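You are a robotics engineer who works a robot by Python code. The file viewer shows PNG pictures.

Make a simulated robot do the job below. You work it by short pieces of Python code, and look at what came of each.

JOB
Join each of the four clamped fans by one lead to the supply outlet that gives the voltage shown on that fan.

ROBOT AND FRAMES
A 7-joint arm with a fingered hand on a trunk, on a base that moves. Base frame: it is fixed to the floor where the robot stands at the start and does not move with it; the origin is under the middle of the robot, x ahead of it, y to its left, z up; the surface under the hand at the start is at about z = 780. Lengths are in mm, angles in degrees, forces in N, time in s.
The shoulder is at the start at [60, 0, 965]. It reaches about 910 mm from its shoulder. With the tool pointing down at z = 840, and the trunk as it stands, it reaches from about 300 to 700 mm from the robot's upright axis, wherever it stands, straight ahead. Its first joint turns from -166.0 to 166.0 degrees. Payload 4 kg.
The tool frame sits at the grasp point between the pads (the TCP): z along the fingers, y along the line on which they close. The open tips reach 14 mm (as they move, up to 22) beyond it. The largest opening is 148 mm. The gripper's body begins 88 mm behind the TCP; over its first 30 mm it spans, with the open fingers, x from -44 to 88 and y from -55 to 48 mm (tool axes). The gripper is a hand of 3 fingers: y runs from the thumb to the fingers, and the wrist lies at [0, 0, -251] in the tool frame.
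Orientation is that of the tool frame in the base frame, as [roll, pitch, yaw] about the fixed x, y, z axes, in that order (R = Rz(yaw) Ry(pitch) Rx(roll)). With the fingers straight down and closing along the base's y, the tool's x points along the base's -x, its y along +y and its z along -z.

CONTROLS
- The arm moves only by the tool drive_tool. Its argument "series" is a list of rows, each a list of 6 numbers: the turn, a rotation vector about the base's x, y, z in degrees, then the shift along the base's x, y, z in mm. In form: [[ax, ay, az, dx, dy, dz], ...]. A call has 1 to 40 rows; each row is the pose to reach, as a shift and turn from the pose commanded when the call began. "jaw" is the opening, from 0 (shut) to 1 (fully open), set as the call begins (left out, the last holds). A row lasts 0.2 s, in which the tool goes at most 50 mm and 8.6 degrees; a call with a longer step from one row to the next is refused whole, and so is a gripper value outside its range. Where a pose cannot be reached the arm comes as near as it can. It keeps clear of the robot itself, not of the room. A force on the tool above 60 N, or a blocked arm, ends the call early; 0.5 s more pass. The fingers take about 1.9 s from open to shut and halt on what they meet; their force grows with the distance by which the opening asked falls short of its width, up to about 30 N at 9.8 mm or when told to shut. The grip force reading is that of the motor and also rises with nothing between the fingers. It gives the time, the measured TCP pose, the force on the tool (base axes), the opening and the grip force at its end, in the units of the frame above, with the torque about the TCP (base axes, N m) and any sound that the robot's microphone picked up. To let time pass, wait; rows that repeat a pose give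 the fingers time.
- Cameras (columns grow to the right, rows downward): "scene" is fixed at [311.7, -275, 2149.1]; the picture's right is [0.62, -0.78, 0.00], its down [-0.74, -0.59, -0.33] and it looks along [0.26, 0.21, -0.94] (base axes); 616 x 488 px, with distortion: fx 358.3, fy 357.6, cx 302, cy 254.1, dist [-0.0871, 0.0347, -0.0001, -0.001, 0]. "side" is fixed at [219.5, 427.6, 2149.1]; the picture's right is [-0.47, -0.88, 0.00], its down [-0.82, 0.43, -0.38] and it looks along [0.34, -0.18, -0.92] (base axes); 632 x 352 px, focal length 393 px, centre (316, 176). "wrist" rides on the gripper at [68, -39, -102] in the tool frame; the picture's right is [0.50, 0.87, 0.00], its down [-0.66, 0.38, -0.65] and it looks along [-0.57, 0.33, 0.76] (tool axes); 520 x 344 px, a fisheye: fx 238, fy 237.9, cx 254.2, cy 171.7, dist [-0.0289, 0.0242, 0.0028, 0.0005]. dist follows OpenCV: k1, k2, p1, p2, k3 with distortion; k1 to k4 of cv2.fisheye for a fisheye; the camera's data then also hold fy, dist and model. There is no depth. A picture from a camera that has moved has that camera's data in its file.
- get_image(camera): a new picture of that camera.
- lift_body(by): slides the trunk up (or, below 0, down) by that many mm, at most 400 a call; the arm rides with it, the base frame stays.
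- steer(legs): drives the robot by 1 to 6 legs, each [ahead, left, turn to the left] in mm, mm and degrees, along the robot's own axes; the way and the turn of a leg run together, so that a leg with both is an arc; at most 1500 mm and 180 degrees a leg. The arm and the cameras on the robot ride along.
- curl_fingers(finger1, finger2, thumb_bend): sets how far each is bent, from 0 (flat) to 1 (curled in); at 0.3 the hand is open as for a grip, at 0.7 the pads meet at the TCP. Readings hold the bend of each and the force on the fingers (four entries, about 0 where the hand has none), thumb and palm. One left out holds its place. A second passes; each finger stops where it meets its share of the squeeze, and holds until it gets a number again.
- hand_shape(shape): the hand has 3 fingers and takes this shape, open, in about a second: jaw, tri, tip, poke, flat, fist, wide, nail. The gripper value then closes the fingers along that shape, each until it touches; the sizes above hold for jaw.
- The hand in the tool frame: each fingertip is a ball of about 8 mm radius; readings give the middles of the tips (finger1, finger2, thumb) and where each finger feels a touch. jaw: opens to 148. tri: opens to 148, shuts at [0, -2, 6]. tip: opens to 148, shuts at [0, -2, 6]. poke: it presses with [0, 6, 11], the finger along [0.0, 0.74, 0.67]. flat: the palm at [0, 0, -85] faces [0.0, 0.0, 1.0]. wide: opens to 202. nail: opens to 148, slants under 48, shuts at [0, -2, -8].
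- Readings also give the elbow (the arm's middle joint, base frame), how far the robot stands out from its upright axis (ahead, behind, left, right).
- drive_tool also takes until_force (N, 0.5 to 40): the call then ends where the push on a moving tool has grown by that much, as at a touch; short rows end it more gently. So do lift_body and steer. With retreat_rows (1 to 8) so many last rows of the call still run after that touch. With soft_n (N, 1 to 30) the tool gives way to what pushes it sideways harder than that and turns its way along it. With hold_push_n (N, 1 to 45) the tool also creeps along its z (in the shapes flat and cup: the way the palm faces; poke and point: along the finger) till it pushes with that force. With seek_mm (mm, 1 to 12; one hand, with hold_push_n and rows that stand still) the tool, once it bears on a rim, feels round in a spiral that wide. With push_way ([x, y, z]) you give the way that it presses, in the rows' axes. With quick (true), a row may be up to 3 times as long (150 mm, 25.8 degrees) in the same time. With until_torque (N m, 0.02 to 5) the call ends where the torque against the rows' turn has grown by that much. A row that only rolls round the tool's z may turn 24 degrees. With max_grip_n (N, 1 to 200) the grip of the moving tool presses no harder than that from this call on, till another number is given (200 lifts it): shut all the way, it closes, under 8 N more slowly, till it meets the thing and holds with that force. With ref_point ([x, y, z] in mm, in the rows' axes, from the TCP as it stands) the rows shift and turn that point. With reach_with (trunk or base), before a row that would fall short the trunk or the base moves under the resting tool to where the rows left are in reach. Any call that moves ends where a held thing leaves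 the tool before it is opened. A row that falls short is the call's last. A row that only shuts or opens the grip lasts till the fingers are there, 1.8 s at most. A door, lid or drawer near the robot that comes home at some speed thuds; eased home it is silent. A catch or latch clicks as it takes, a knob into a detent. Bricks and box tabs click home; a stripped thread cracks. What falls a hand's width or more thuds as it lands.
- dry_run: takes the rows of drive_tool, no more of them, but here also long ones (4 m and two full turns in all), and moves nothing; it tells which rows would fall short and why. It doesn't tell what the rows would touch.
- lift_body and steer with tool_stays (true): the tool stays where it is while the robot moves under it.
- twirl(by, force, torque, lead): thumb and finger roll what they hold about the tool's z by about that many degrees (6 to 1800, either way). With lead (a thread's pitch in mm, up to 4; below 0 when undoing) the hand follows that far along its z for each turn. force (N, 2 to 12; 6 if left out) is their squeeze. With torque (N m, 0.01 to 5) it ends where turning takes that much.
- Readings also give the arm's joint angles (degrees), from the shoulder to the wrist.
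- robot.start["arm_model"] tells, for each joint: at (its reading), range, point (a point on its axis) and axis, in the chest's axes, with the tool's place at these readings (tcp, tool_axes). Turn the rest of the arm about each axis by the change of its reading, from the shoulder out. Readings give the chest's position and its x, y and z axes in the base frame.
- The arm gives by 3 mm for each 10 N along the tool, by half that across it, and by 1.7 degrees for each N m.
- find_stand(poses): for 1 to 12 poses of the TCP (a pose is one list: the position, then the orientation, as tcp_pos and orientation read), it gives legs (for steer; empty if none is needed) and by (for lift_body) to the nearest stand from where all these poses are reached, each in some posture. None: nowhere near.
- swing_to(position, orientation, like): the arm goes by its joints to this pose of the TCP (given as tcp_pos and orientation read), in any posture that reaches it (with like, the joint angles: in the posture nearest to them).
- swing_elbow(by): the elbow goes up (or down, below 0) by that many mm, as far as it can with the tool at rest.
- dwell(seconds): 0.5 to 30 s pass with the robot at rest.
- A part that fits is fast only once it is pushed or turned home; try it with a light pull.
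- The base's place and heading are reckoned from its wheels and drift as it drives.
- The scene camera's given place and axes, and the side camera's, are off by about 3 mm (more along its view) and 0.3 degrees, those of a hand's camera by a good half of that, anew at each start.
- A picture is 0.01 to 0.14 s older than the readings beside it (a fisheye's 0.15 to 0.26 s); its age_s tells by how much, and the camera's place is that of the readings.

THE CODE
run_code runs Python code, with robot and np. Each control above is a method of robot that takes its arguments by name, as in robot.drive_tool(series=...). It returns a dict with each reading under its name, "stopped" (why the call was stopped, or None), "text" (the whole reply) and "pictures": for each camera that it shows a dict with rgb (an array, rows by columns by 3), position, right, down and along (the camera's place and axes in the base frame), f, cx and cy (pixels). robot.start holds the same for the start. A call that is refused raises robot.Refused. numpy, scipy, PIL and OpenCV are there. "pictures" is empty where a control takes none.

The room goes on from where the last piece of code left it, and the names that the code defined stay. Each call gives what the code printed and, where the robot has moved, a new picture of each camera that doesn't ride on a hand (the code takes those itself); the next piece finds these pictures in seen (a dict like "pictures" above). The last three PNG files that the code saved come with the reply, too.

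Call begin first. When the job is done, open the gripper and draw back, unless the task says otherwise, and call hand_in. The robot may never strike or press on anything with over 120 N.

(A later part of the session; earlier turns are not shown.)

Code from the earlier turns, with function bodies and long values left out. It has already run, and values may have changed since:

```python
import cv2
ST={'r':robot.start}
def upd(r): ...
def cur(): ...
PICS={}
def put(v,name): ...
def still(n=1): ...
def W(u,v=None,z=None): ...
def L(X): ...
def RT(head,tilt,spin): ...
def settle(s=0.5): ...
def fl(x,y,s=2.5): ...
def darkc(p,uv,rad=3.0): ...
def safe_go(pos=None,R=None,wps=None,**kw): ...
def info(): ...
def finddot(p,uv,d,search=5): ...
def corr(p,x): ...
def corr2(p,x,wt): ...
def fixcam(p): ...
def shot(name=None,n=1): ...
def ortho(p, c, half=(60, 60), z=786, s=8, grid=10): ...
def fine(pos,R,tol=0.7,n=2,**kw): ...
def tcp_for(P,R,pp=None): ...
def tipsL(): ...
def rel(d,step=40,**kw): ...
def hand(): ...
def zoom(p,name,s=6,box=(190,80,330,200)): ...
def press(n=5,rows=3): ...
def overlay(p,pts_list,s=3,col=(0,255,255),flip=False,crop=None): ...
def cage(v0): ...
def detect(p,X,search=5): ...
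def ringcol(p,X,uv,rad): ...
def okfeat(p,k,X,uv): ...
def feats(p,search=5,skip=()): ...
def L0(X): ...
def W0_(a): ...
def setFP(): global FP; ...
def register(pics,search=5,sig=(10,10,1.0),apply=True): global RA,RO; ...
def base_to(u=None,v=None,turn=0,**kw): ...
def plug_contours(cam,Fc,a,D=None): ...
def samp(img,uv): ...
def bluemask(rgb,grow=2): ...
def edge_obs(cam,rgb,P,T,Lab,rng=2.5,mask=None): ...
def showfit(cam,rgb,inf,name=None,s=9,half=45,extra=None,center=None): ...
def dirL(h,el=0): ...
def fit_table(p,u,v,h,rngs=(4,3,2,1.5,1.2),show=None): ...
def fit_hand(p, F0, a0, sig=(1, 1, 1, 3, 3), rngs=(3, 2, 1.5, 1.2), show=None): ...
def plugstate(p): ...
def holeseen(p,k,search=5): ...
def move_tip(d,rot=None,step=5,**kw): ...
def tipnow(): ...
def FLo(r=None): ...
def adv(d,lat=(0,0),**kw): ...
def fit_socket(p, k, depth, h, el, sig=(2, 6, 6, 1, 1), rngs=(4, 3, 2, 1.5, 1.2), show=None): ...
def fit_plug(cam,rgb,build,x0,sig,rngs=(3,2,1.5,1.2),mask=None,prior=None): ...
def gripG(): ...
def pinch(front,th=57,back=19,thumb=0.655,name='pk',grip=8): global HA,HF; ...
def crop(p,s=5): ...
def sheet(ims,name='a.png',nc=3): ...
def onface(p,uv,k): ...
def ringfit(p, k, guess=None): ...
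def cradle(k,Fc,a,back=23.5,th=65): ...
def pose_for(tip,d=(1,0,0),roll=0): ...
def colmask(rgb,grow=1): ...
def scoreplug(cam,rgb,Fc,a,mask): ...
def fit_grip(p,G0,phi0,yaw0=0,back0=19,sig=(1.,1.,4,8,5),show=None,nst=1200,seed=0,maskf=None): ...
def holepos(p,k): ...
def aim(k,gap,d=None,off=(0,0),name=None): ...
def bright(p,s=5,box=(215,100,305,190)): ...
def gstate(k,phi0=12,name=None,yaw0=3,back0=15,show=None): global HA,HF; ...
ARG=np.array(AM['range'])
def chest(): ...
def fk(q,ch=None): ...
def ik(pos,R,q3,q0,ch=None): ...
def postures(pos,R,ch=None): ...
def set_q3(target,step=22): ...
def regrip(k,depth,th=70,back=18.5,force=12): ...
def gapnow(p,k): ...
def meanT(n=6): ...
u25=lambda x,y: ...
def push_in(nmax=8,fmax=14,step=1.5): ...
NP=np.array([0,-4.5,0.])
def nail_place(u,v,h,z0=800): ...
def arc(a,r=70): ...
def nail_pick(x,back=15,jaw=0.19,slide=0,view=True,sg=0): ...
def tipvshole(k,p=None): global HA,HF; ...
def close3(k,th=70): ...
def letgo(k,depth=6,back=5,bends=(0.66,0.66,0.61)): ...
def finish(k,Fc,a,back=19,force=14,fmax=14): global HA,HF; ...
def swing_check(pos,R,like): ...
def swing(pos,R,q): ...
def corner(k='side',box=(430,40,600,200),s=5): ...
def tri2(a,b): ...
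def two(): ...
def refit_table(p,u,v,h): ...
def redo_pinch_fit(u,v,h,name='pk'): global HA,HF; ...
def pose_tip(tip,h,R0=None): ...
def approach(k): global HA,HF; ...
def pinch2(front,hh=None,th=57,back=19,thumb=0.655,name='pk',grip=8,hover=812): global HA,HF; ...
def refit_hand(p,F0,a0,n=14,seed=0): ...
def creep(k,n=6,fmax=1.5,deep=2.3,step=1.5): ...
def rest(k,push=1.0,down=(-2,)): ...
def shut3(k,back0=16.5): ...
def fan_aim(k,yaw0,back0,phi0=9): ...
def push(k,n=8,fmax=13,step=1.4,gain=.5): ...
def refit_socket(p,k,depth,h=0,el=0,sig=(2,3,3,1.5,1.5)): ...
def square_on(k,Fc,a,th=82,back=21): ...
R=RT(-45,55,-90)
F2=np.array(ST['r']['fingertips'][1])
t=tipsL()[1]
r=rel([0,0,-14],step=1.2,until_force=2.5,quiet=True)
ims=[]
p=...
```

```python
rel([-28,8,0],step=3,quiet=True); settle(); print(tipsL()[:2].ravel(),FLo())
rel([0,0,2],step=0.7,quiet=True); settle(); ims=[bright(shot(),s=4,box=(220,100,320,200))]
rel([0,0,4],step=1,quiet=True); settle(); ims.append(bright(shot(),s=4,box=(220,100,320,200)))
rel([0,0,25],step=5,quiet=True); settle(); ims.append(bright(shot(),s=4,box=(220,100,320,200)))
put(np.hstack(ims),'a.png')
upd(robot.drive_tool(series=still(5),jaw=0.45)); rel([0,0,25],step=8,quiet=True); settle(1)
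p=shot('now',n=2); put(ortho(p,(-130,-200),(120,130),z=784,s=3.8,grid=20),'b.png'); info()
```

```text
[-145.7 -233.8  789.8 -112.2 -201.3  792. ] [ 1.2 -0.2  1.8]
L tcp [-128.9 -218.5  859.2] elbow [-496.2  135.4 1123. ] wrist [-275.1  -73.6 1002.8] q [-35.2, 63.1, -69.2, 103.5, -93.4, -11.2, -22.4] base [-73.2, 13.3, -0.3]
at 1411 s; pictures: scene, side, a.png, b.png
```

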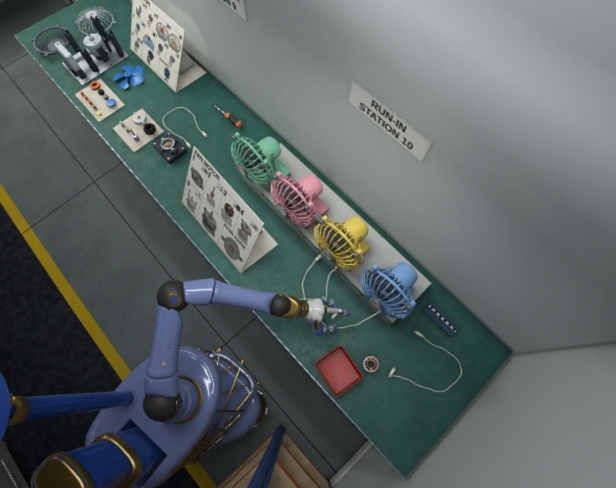

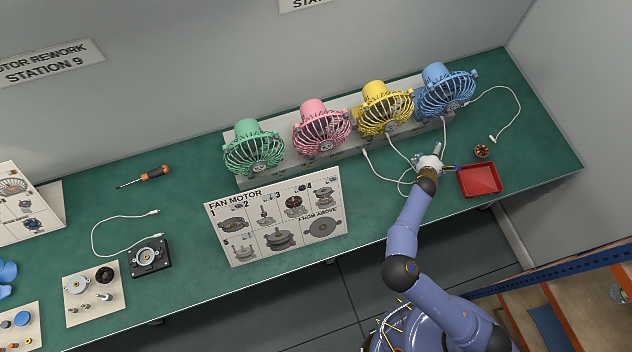

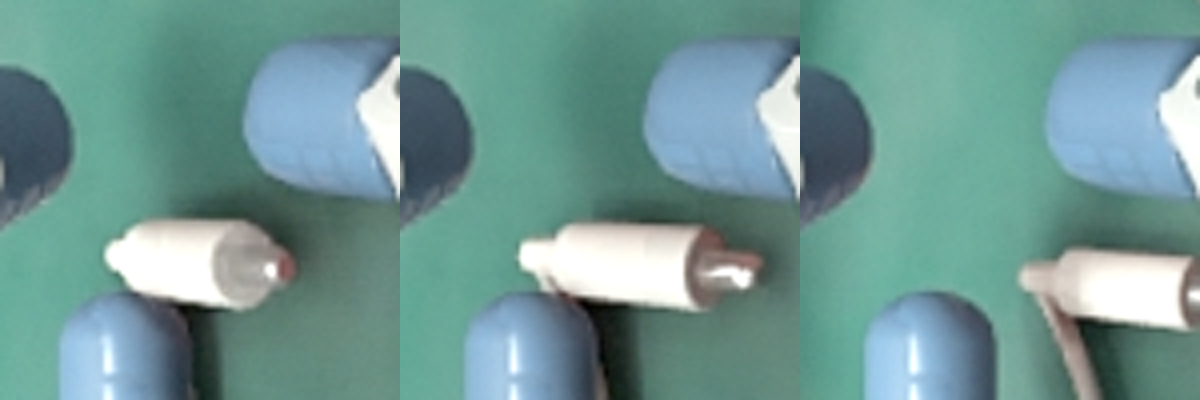

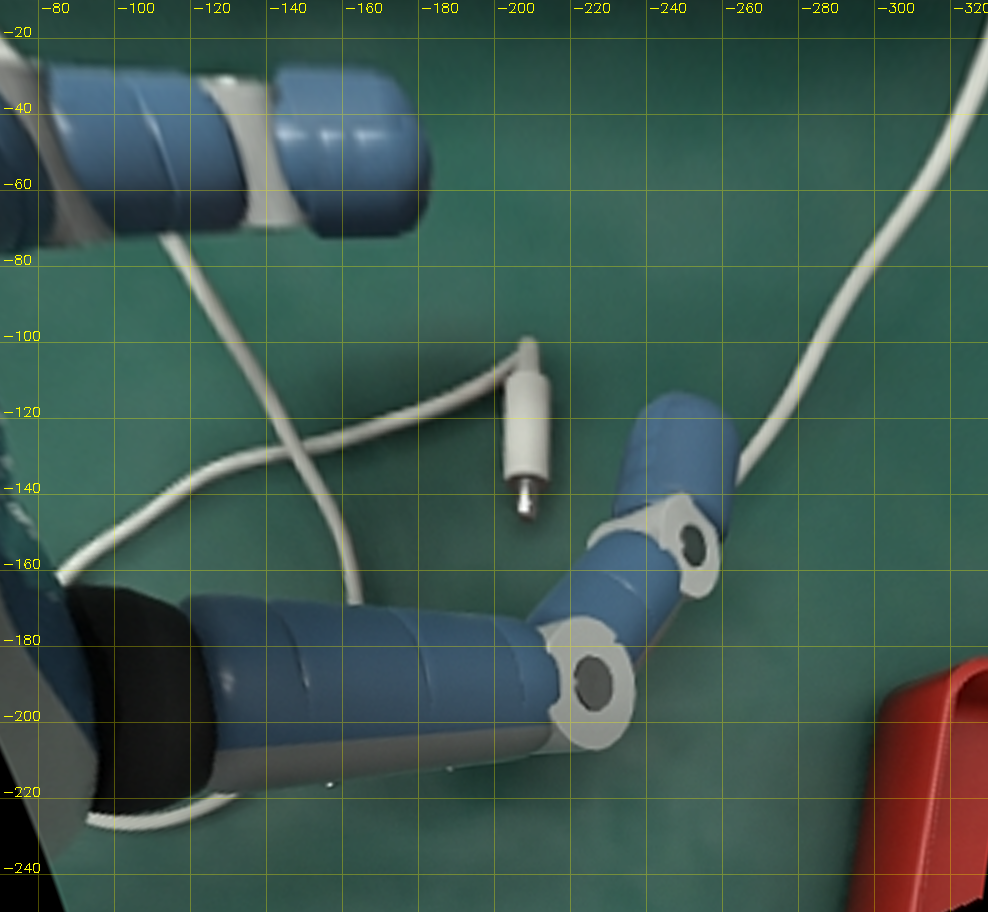

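```python
x,inf=fit_table(p,-137,-208,180)
q0=np.array(ST['r']['joint angles']); print(ARG.tolist())
q=q0.copy()
for h in(45,20,0,-40,-90,-135,-180):
    q,e=ik(W(-126,-208,800),RT(h,0,0),-70,q); print(h,np.round(q),round(e,1))
q=q0.copy()
for h in(45,90,140,180):
    q,e=ik(W(-126,-208,800),RT(h,0,0),-70,q); print(h,np.round(q),round(e,1))
```

```text
table fit: front [-134.1, -209.0, 180.9] 56 0.31
[[-164.0, 164.0], [-84.0, 118.0], [-147.0, 147.0], [2.0, 147.0], [-164.0, 164.0], [-115.0, 115.0], [-172.0, 172.0]]
45 [   2.   76.  -70.   46. -114.  -86.   10.] 0.0
20 [   2.   76.  -70.   46. -114.  -86.   35.] 0.0
0 [   2.   76.  -70.   46. -114.  -86.   55.] 0.0
-40 [   2.   76.  -70.   46. -114.  -86.   95.] 0.0
-90 [   2.   76.  -70.   46. -114.  -86.  145.] 0.0
-135 [   2.   76.  -70.   46. -114.  -86.  190.] 0.0
-180 [   2.   76.  -70.   46. -114.  -86.  235.] 0.0
45 [   2.   76.  -70.   46. -114.  -86.   10.] 0.0
90 [   2.   76.  -70.   46. -114.  -86.  -35.] 0.0
140 [   2.   76.  -70.   46. -114.  -86.  -85.] 0.0
180 [   2.   76.  -70.   46. -114.  -86. -125.] 0.0
at 1411 s; pictures: none, as the robot has not moved
```

```python
rel([-20,0,20],step=10,quiet=True)
upd(robot.hand_shape(shape='nail')); upd(robot.drive_tool(series=still(5),jaw=0.19,max_grip_n=8))
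safe_go(W(-140,-210,860),RT(1,0,0),step=15,astep=5); info()
```

```text
t 1419.4 pos [557.4, -231.8, 859.5] ori [-179.8, -0.6, 172.4] F [-0.1, 0.5, 0.0] w 29.5 gf 0.1 stop: None
L tcp [-139.1 -210.3  859.5] elbow [-421.3  -42.2 1088.7] wrist [-136.5 -209.4 1110.5] q [0.9, 70.2, -72.0, 46.6, -117.0, -91.6, 53.0] base [-73.2, 13.3, -0.3]
at 1419 s; pictures: scene, side
```

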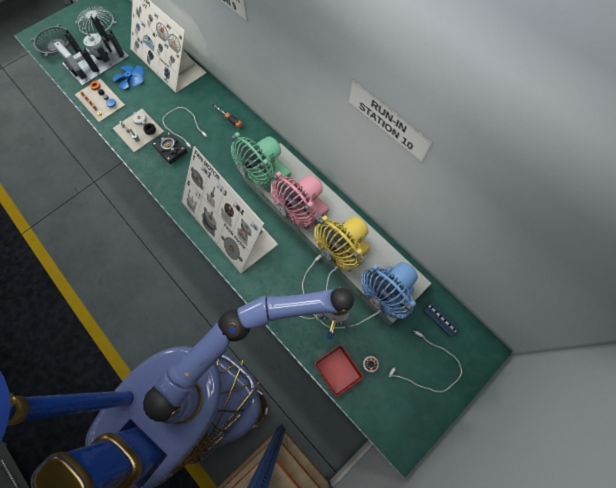

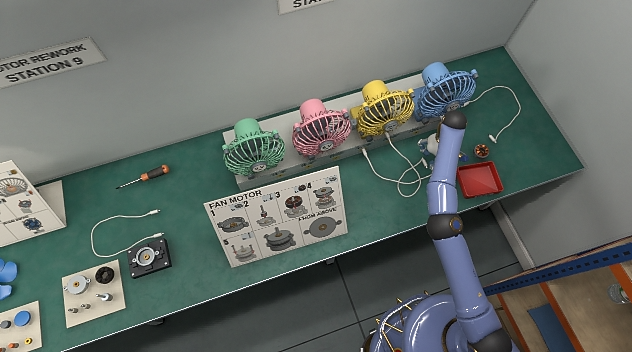

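```python
p=shot(n=2); x,inf=refit_table(p,-134,-209,181); put(ortho(p,(-130,-200),(70,80),z=785,s=5),'b.png')
nail_pick(x,back=10,sg=-180); info()
```

```text
refit [-135.4 -208.5  181.4] 58 0.3
table fit: front [-134.9, -209.4, 179.2] 50 0.27
down True [-126.2 -203.3  779.7]
tips [[11.0, 6.8, -9.1], [-8.4, 5.2, -8.5], [0.4, -16.7, -9.0]] bend [0.72, 0.74, 0.58] ff [0.8, 3.0, 0.0, 0.1, 6.4, 0.1] gf 5.0 F [0.3, -0.7, 2.9] touch [[12.2, 1.0, -7.9], [-3.8, -0.9, -8.2], [-0.3, -13.0, -6.0]]
tips [[11.9, 7.3, -8.1], [-7.7, 5.0, -9.0], [0.2, -18.4, -7.5]] bend [0.72, 0.74, 0.58] ff [0.8, 2.4, 0.1, 0.0, 3.5, 0.0] gf 3.6 F [-0.3, 0.4, -0.9] touch [[11.9, 0.6, -6.5], [-2.8, 0.1, -7.1], [0.0, -12.0, -7.0]]
L tcp [-126.2 -203.2  801.4] elbow [-409.1  -43.6 1057.1] wrist [-126.7 -202.7 1052.4] q [0.9, 75.1, -69.8, 46.3, -114.5, -86.3, 55.3] base [-73.2, 13.3, -0.3]
at 1431 s; pictures: scene, side, b.png, a.png
```

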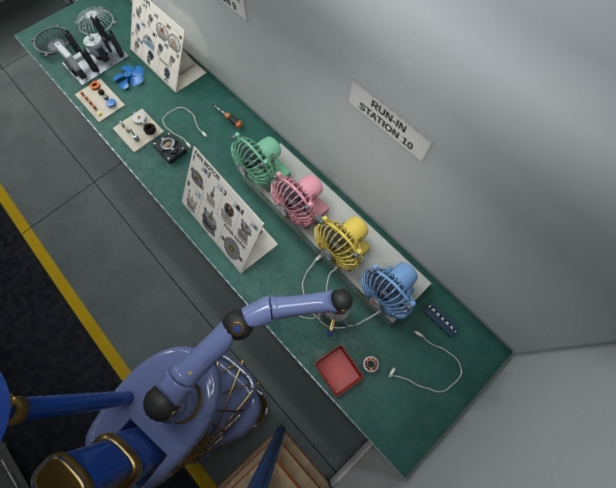

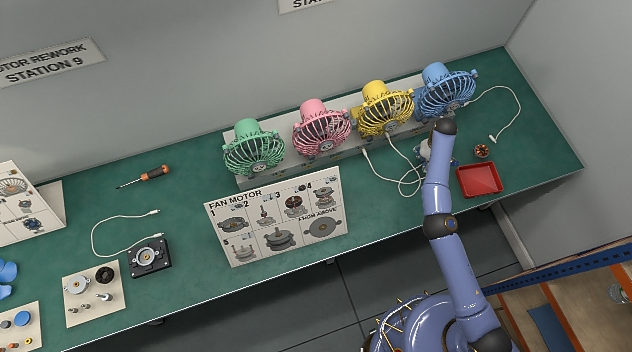

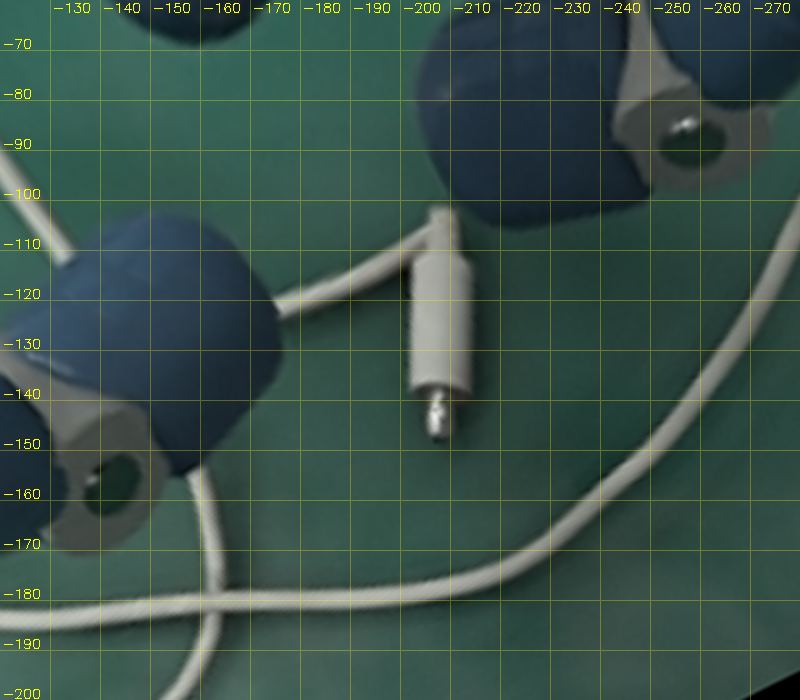

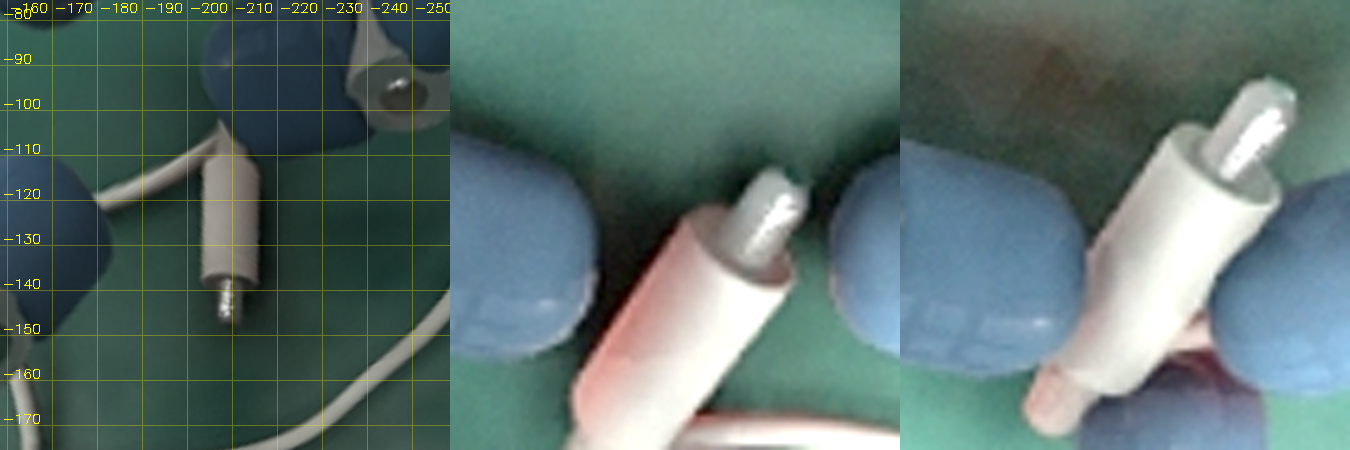

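```python
wps=[(tcp_for(W(-126-6*t,-209-8*t,800),RT(1+124*t,0,0),NP),RT(1+124*t,0,0)) for t in np.linspace(0,1,6)[1:]]
safe_go(wps=wps,step=10,astep=7); settle(); hand(); info()
p=shot(n=2); put(cv2.resize(p['rgb'],None,fx=2,fy=2,interpolation=cv2.INTER_CUBIC),'a.png'); put(ortho(p,(-130,-200),(90,100),z=785,s=4.5,grid=20),'b.png')
```

```text
t 1434.9 pos [559.3, -243.1, 799.7] ori [179.6, 0.1, -63.6] F [0.6, -0.2, 0.6] w 11.1 gf 2.8 stop: None
tips [[9.9, 5.8, -10.1], [-5.4, 6.2, -7.6], [0.4, -15.9, -7.5]] bend [0.73, 0.74, 0.58] ff [1.3, 2.7, 0.0, 0.0, 4.0, 0.0] gf 3.4 F [-0.2, -0.5, -0.9] touch [[8.2, 0.2, -4.6], [-3.1, 1.4, -6.6], [0.1, -11.3, -7.7]]
L tcp [-135.6 -221.2  799.8] elbow [-414.1  -58.3 1079.1] wrist [-134.6 -221.  1050.8] q [3.9, 70.4, -57.8, 48.2, -126.6, -81.6, -69.8] base [-73.2, 13.3, -0.3]
at 1435 s; pictures: scene, side, a.png, b.png
```

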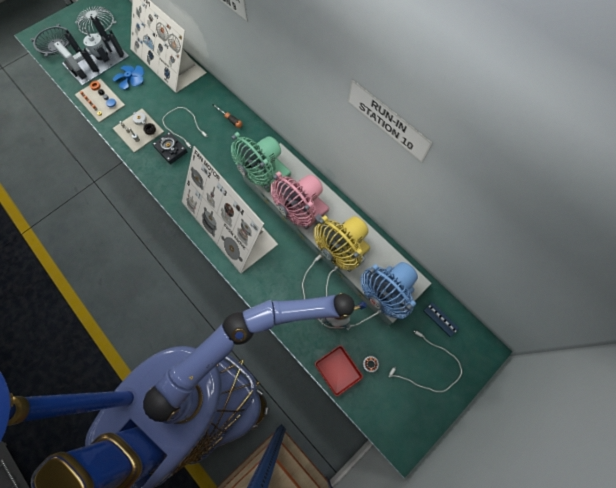

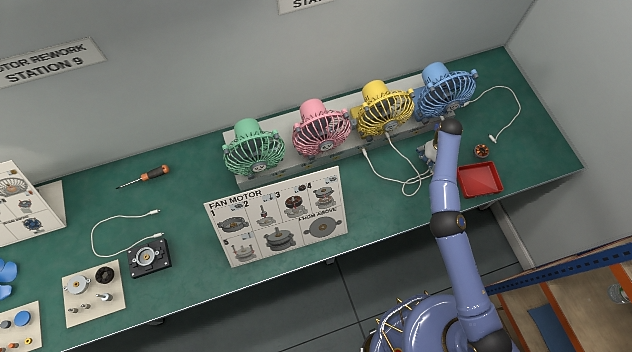

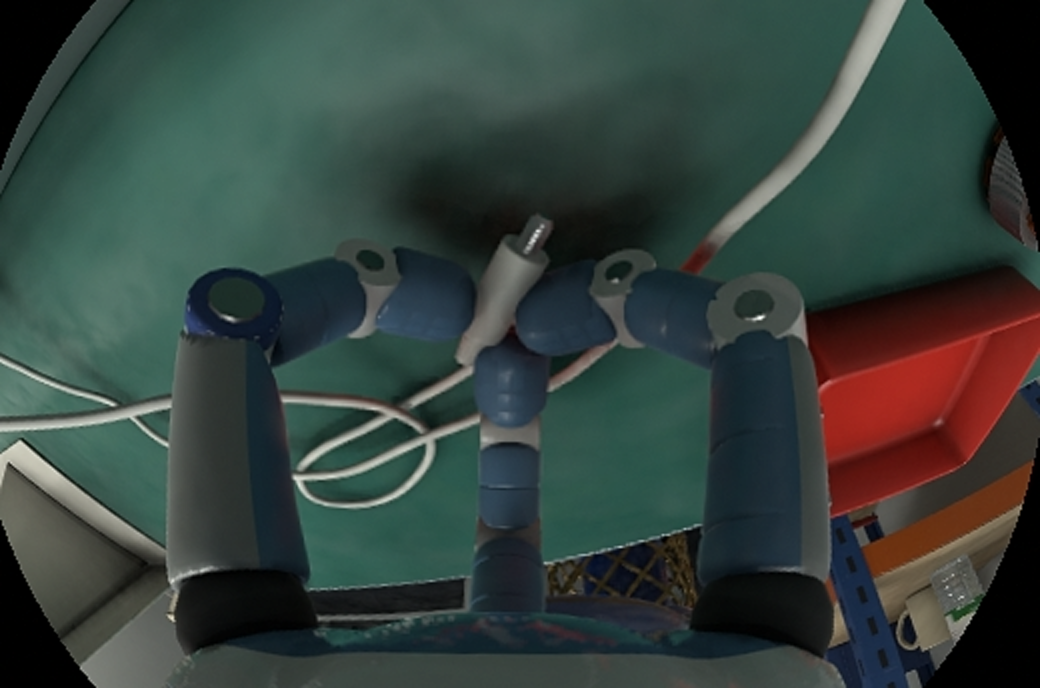

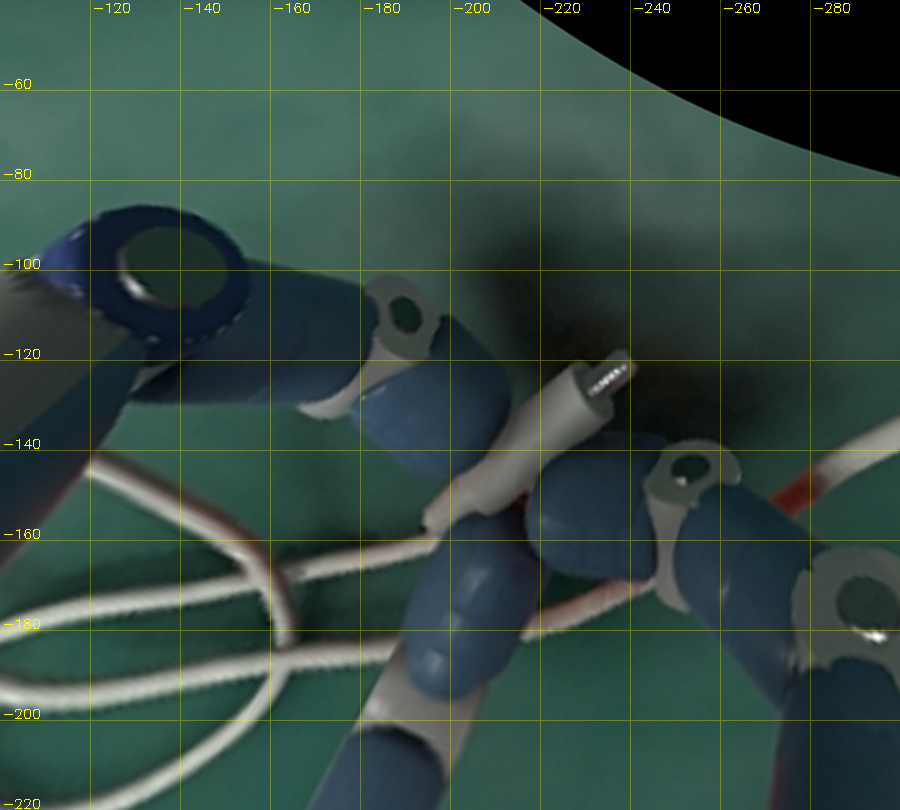

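```python
i1=bright(p,s=6,box=(190,100,300,215))
rel([14,-16,0],step=4,quiet=True); settle(); hand()
p=shot(n=3); put(np.hstack([i1,bright(p,s=6,box=(190,100,300,215))]),'a.png')
```

```text
tips [[9.9, 5.8, -10.1], [-5.4, 6.2, -7.6], [0.4, -15.9, -7.5]] bend [0.73, 0.74, 0.58] ff [1.2, 3.1, 0.0, 0.0, 3.8, 0.0] gf 3.0 F [-0.1, -1.0, -0.3] touch [[8.9, -0.3, -5.1], [-2.2, 0.6, -7.0], [0.6, -10.9, -6.9]]
at 1438 s; pictures: scene, side, a.png
```

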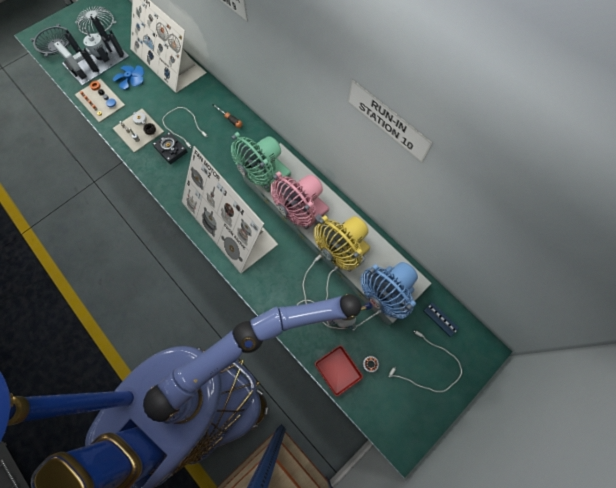

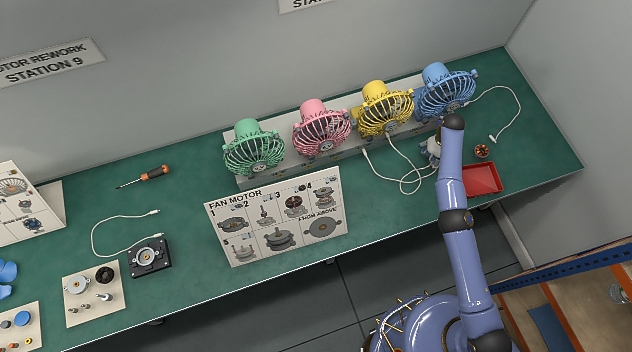

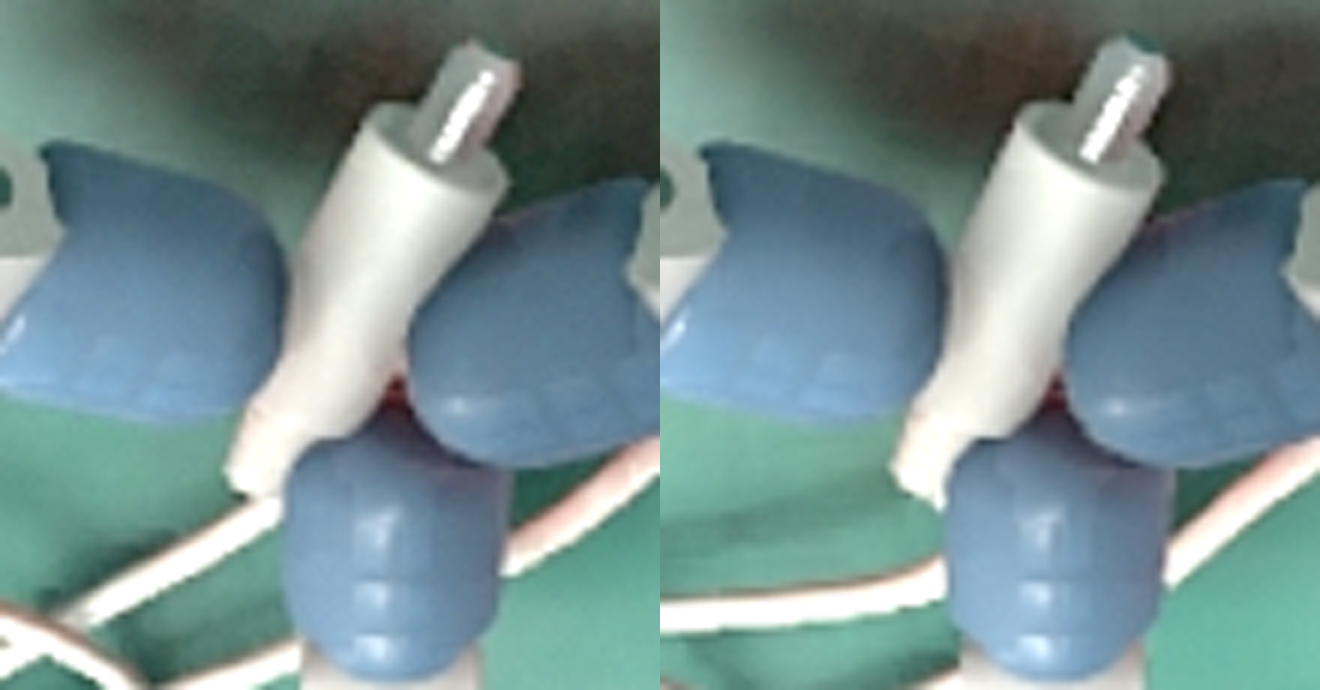

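```python
r=rel([0,0,-25],step=2,until_force=2,quiet=True); print(r['stopped'] is not None,L(cur()[0]))
ims=[bright(shot(),s=4,box=(190,100,300,215))]
upd(robot.drive_tool(series=still(5),jaw=0.17)); settle(); ims.append(bright(shot(),s=4,box=(190,100,300,215)))
rel([0,0,15],step=4,quiet=True); settle(); ims.append(bright(shot(),s=4,box=(190,100,300,215)))
put(np.hstack(ims),'a.png')
upd(robot.drive_tool(series=still(5),jaw=0.45)); rel([-10,0,25],step=8,quiet=True); settle(1)
p=shot(n=2); put(ortho(p,(-130,-210),(90,100),z=785,s=4.5,grid=20),'b.png')
```

```text
True [-121.2 -236.2  780.4]
at 1449 s; pictures: scene, side, a.png, b.png
```

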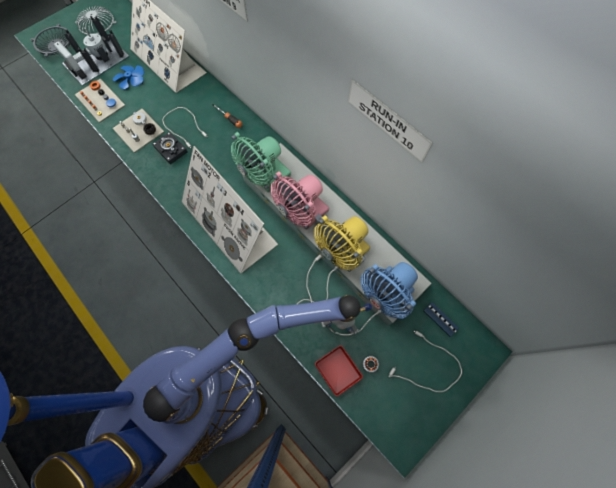

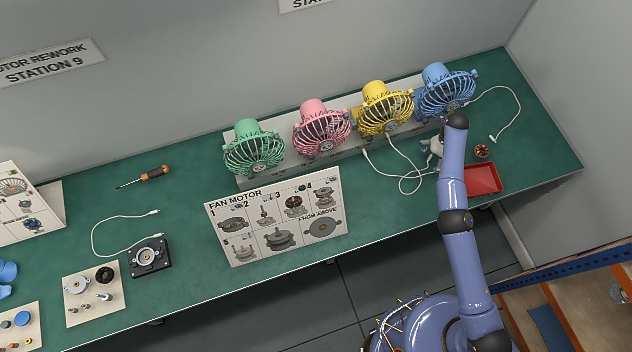

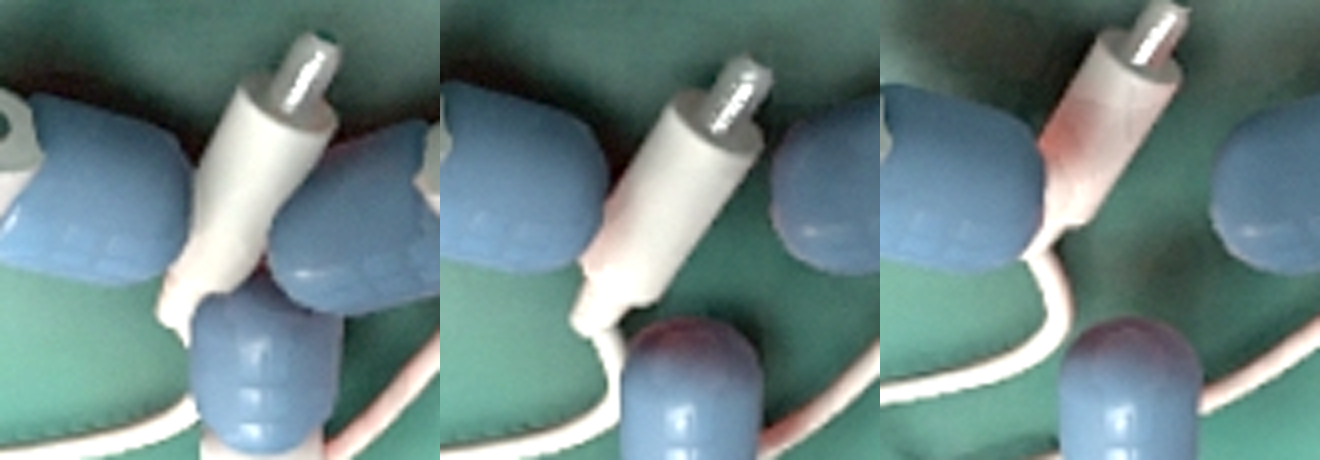

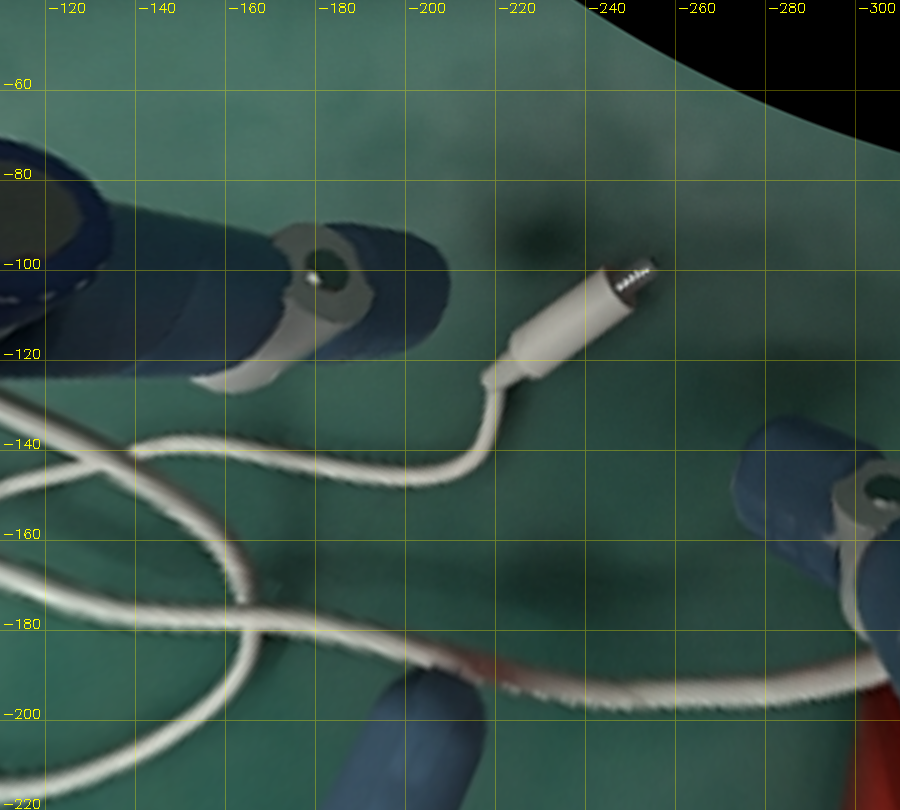

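```python
x,inf=refit_table(p,-104,-247,-55)
rel([-15,10,40],step=10,quiet=True)
upd(robot.hand_shape(shape='jaw')); upd(robot.drive_tool(series=still(5),jaw=0.25,max_grip_n=12))
wps=[(W(-150,-220,865),RT(h,0,0)) for h in(90,50)]
safe_go(wps=wps,step=15,astep=8); info()
safe_go(W(-130,-215,840),RT(-50,57,-90),step=10,astep=4); settle(); info()
p=shot(n=2); x,inf=refit_table(p,*x); put(ortho(p,(-120,-225),(60,70),z=785,s=6),'b.png')
```

```text
refit [-103.1 -248.4  -53.5] 62 0.29
t 1456.6 pos [545.6, -238.6, 863.9] ori [-179.6, -0.4, -138.3] F [0.3, -0.7, -0.1] w 37.3 gf 0.0 stop: None
L tcp [-149.8 -218.8  863.9] elbow [-426.8  -40.1 1106.1] wrist [-150.  -216.3 1114.9] q [0.0, 66.8, -68.4, 51.8, -121.4, -88.4, 1.4] base [-73.2, 13.3, -0.3]
t 1460.1 pos [566.7, -238.2, 842.3] ori [-123.2, 0.0, -148.7] F [0.6, -0.1, 0.6] w 37.3 gf 0.2 stop: None
L tcp [-129.  -215.1  842.3] elbow [-492.6  161.2 1058.8] wrist [-263.7  -54.   979.7] q [-38.9, 75.6, -76.4, 101.1, -101.2, -17.3, -0.9] base [-73.2, 13.3, -0.3]
refit [-101.9 -247.9  -54. ] 43 0.19
at 1461 s; pictures: scene, side, b.png
```

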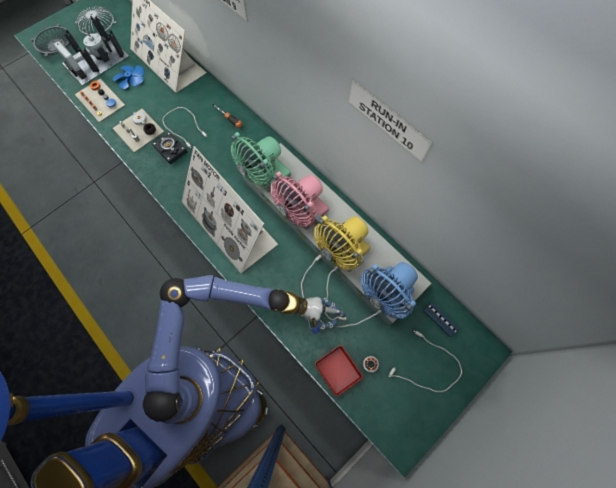

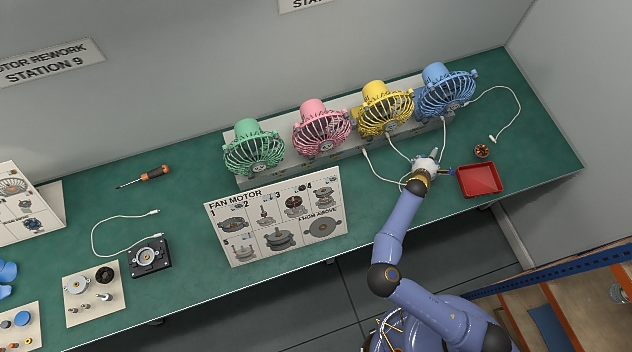

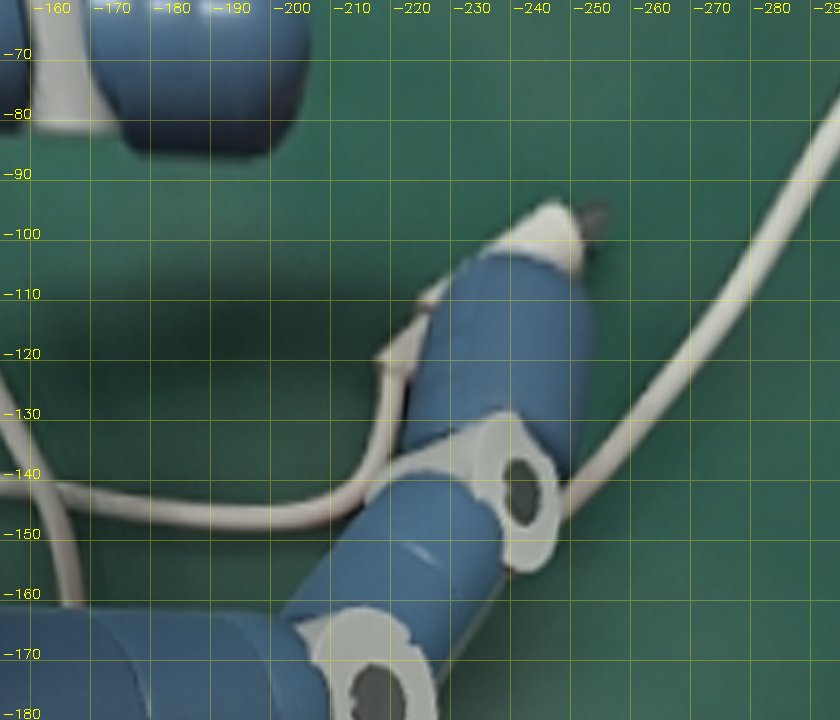

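```python
pinch((-102.3,-248,-54))
t,a=plugstate(PICS['pk2']); ff=ST['r']['finger forces']
if min(ff[:2])>0.5 and abs(a[2])<0.3:
    T1,R1=pose_tip((-60,-228,810),-20); T2,R2=pose_tip((-28,-221.2,809),0)
    safe_go(wps=[(T1,R1),(T2,R2)],step=10,astep=5,quiet=True); settle(); hand(); info()
    im,t,f,h=tipvshole('o24'); put(im,'b.png')
```

```text
table fit: front [-103.5, -247.9, -54.0] 60 0.18
corr [-0.2 -0.3  0. ]
tips [[19.7, 9.4, 5.0], [-20.0, 11.1, 6.1], [-0.3, -17.8, 5.4]] bend [0.63, 0.62, 0.65] ff [0.1, 0.0, 0.0, 0.0, 0.0, 0.1] gf 0.0 F [0.6, -0.3, 1.8] touch None
[-132.2 -242.4  789.8 -100.2 -218.9  787.7] True
tips [[11.2, 5.7, 7.7], [-9.6, 4.9, 7.5], [-0.2, -16.5, 6.0]] bend [0.66, 0.68, 0.65] ff [3.8, 3.7, 0.0, 0.0, 0.0, 0.0] gf 4.1 F [-0.8, 0.9, 2.9] touch [[6.0, 8.5, 9.1], [-4.1, 8.3, 7.7], None]
[-122.2 -240.3  790.7 -105.3 -228.2  791.5]
table fit: front [-104.1, -248.8, -53.9] 42 0.16
tips [[11.3, 7.5, 7.6], [-9.5, 6.0, 6.9], [-0.2, -16.5, 6.0]] bend [0.66, 0.68, 0.65] ff [3.0, 2.8, 0.1, 0.1, 0.0, 0.0] gf 2.8 F [1.0, 0.3, -0.6] touch [[6.6, 9.5, 8.7], [-3.6, 8.6, 8.7], None]
hand fit [0.1, 0.7, -0.1, 1.5, 0.7] 42 0.15 F [ 1.   1.6 25.5] a [-0.01, -0.523, 0.852]
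(array([ -97.4, -256.1,  804.7]), array([ 0.6, -0.8, -0. ]))
tips [[7.6, 5.5, 5.3], [-8.7, 4.9, 4.8], [-0.2, -16.5, 6.0]] bend [0.69, 0.69, 0.65] ff [0.0, 0.0, 0.0, 0.1, 0.1, 0.0] gf 0.0 F [0.5, 0.5, -0.1] touch None
L tcp [ -85.2 -217.4  825. ] elbow [-453.2  125.6 1013.7] wrist [-283.3 -148.5  962.8] q [-29.6, 84.1, -81.9, 103.2, -40.9, -47.8, -70.3] base [-73.2, 13.3, -0.3]
hand fit [0.1, 1.1, -0.1, 1.3, 2.3] 15 0.25 F [ 0.5  3.  25.6] a [-0.05, -0.504, 0.862]
   tip [ -56.9 -227.3  808.4] dir [ 95.8 -28.2  -5.2] tip on face [   0.  -210.   754.9] hole [   0.  -223.   807.9] F [ 0.4  0.1 -0.2]
at 1477 s; pictures: scene, side, a.png, b.png
```

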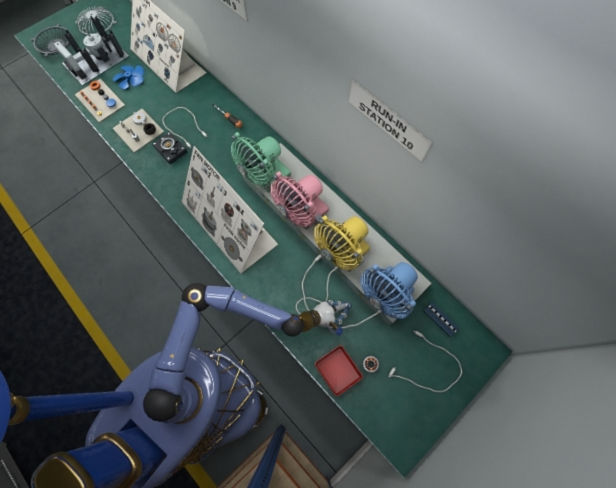

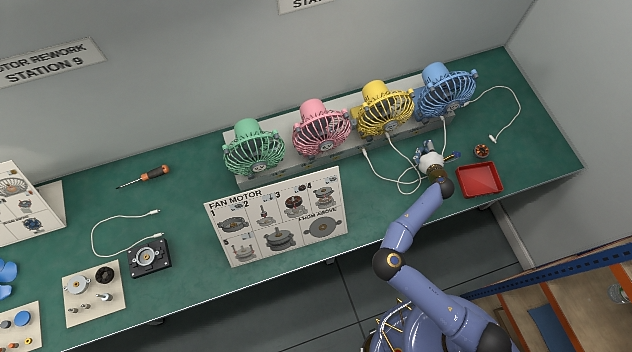

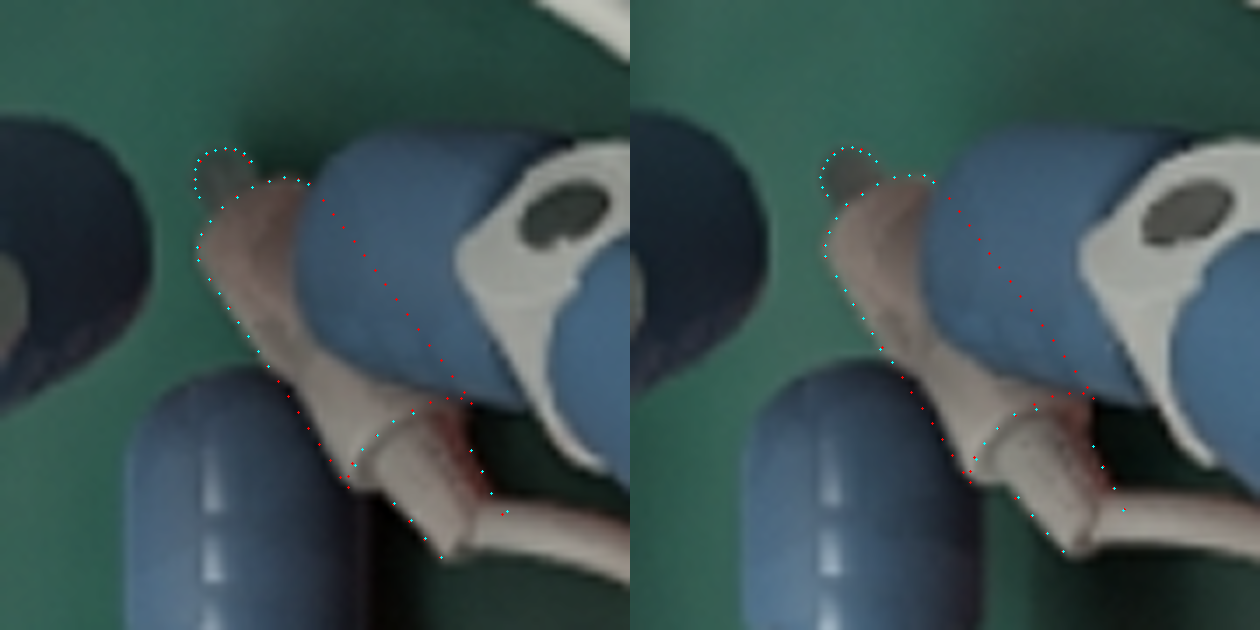

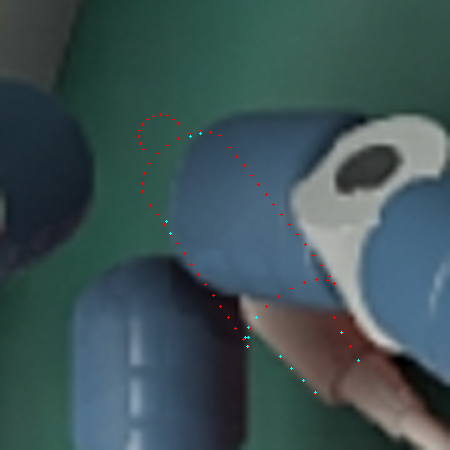

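```python
upd(robot.curl_fingers(finger1=0.60,finger2=0.60)); rel([-8,0,8],step=5,quiet=True); settle()
p=shot(n=2); put(ortho(p,(-85,-215),(70,80),z=785,s=6),'b.png'); put(cv2.resize(p['rgb'],None,fx=2,fy=2,interpolation=cv2.INTER_CUBIC),'a.png'); hand(); print(tipsL())
```

```text
tips [[22.1, 13.2, 5.8], [-23.0, 14.0, 5.6], [0.5, -17.4, 5.7]] bend [0.6, 0.6, 0.65] ff [0.0, 0.0, 0.0, 0.1, 0.1, 0.1] gf 0.1 F [0.8, -0.2, 0.2] touch None
[[-102.5 -235.6  818.9]
 [ -88.1 -192.9  818.5]
 [ -79.6 -220.9  844.6]]
at 1480 s; pictures: scene, side, b.png, a.png
```

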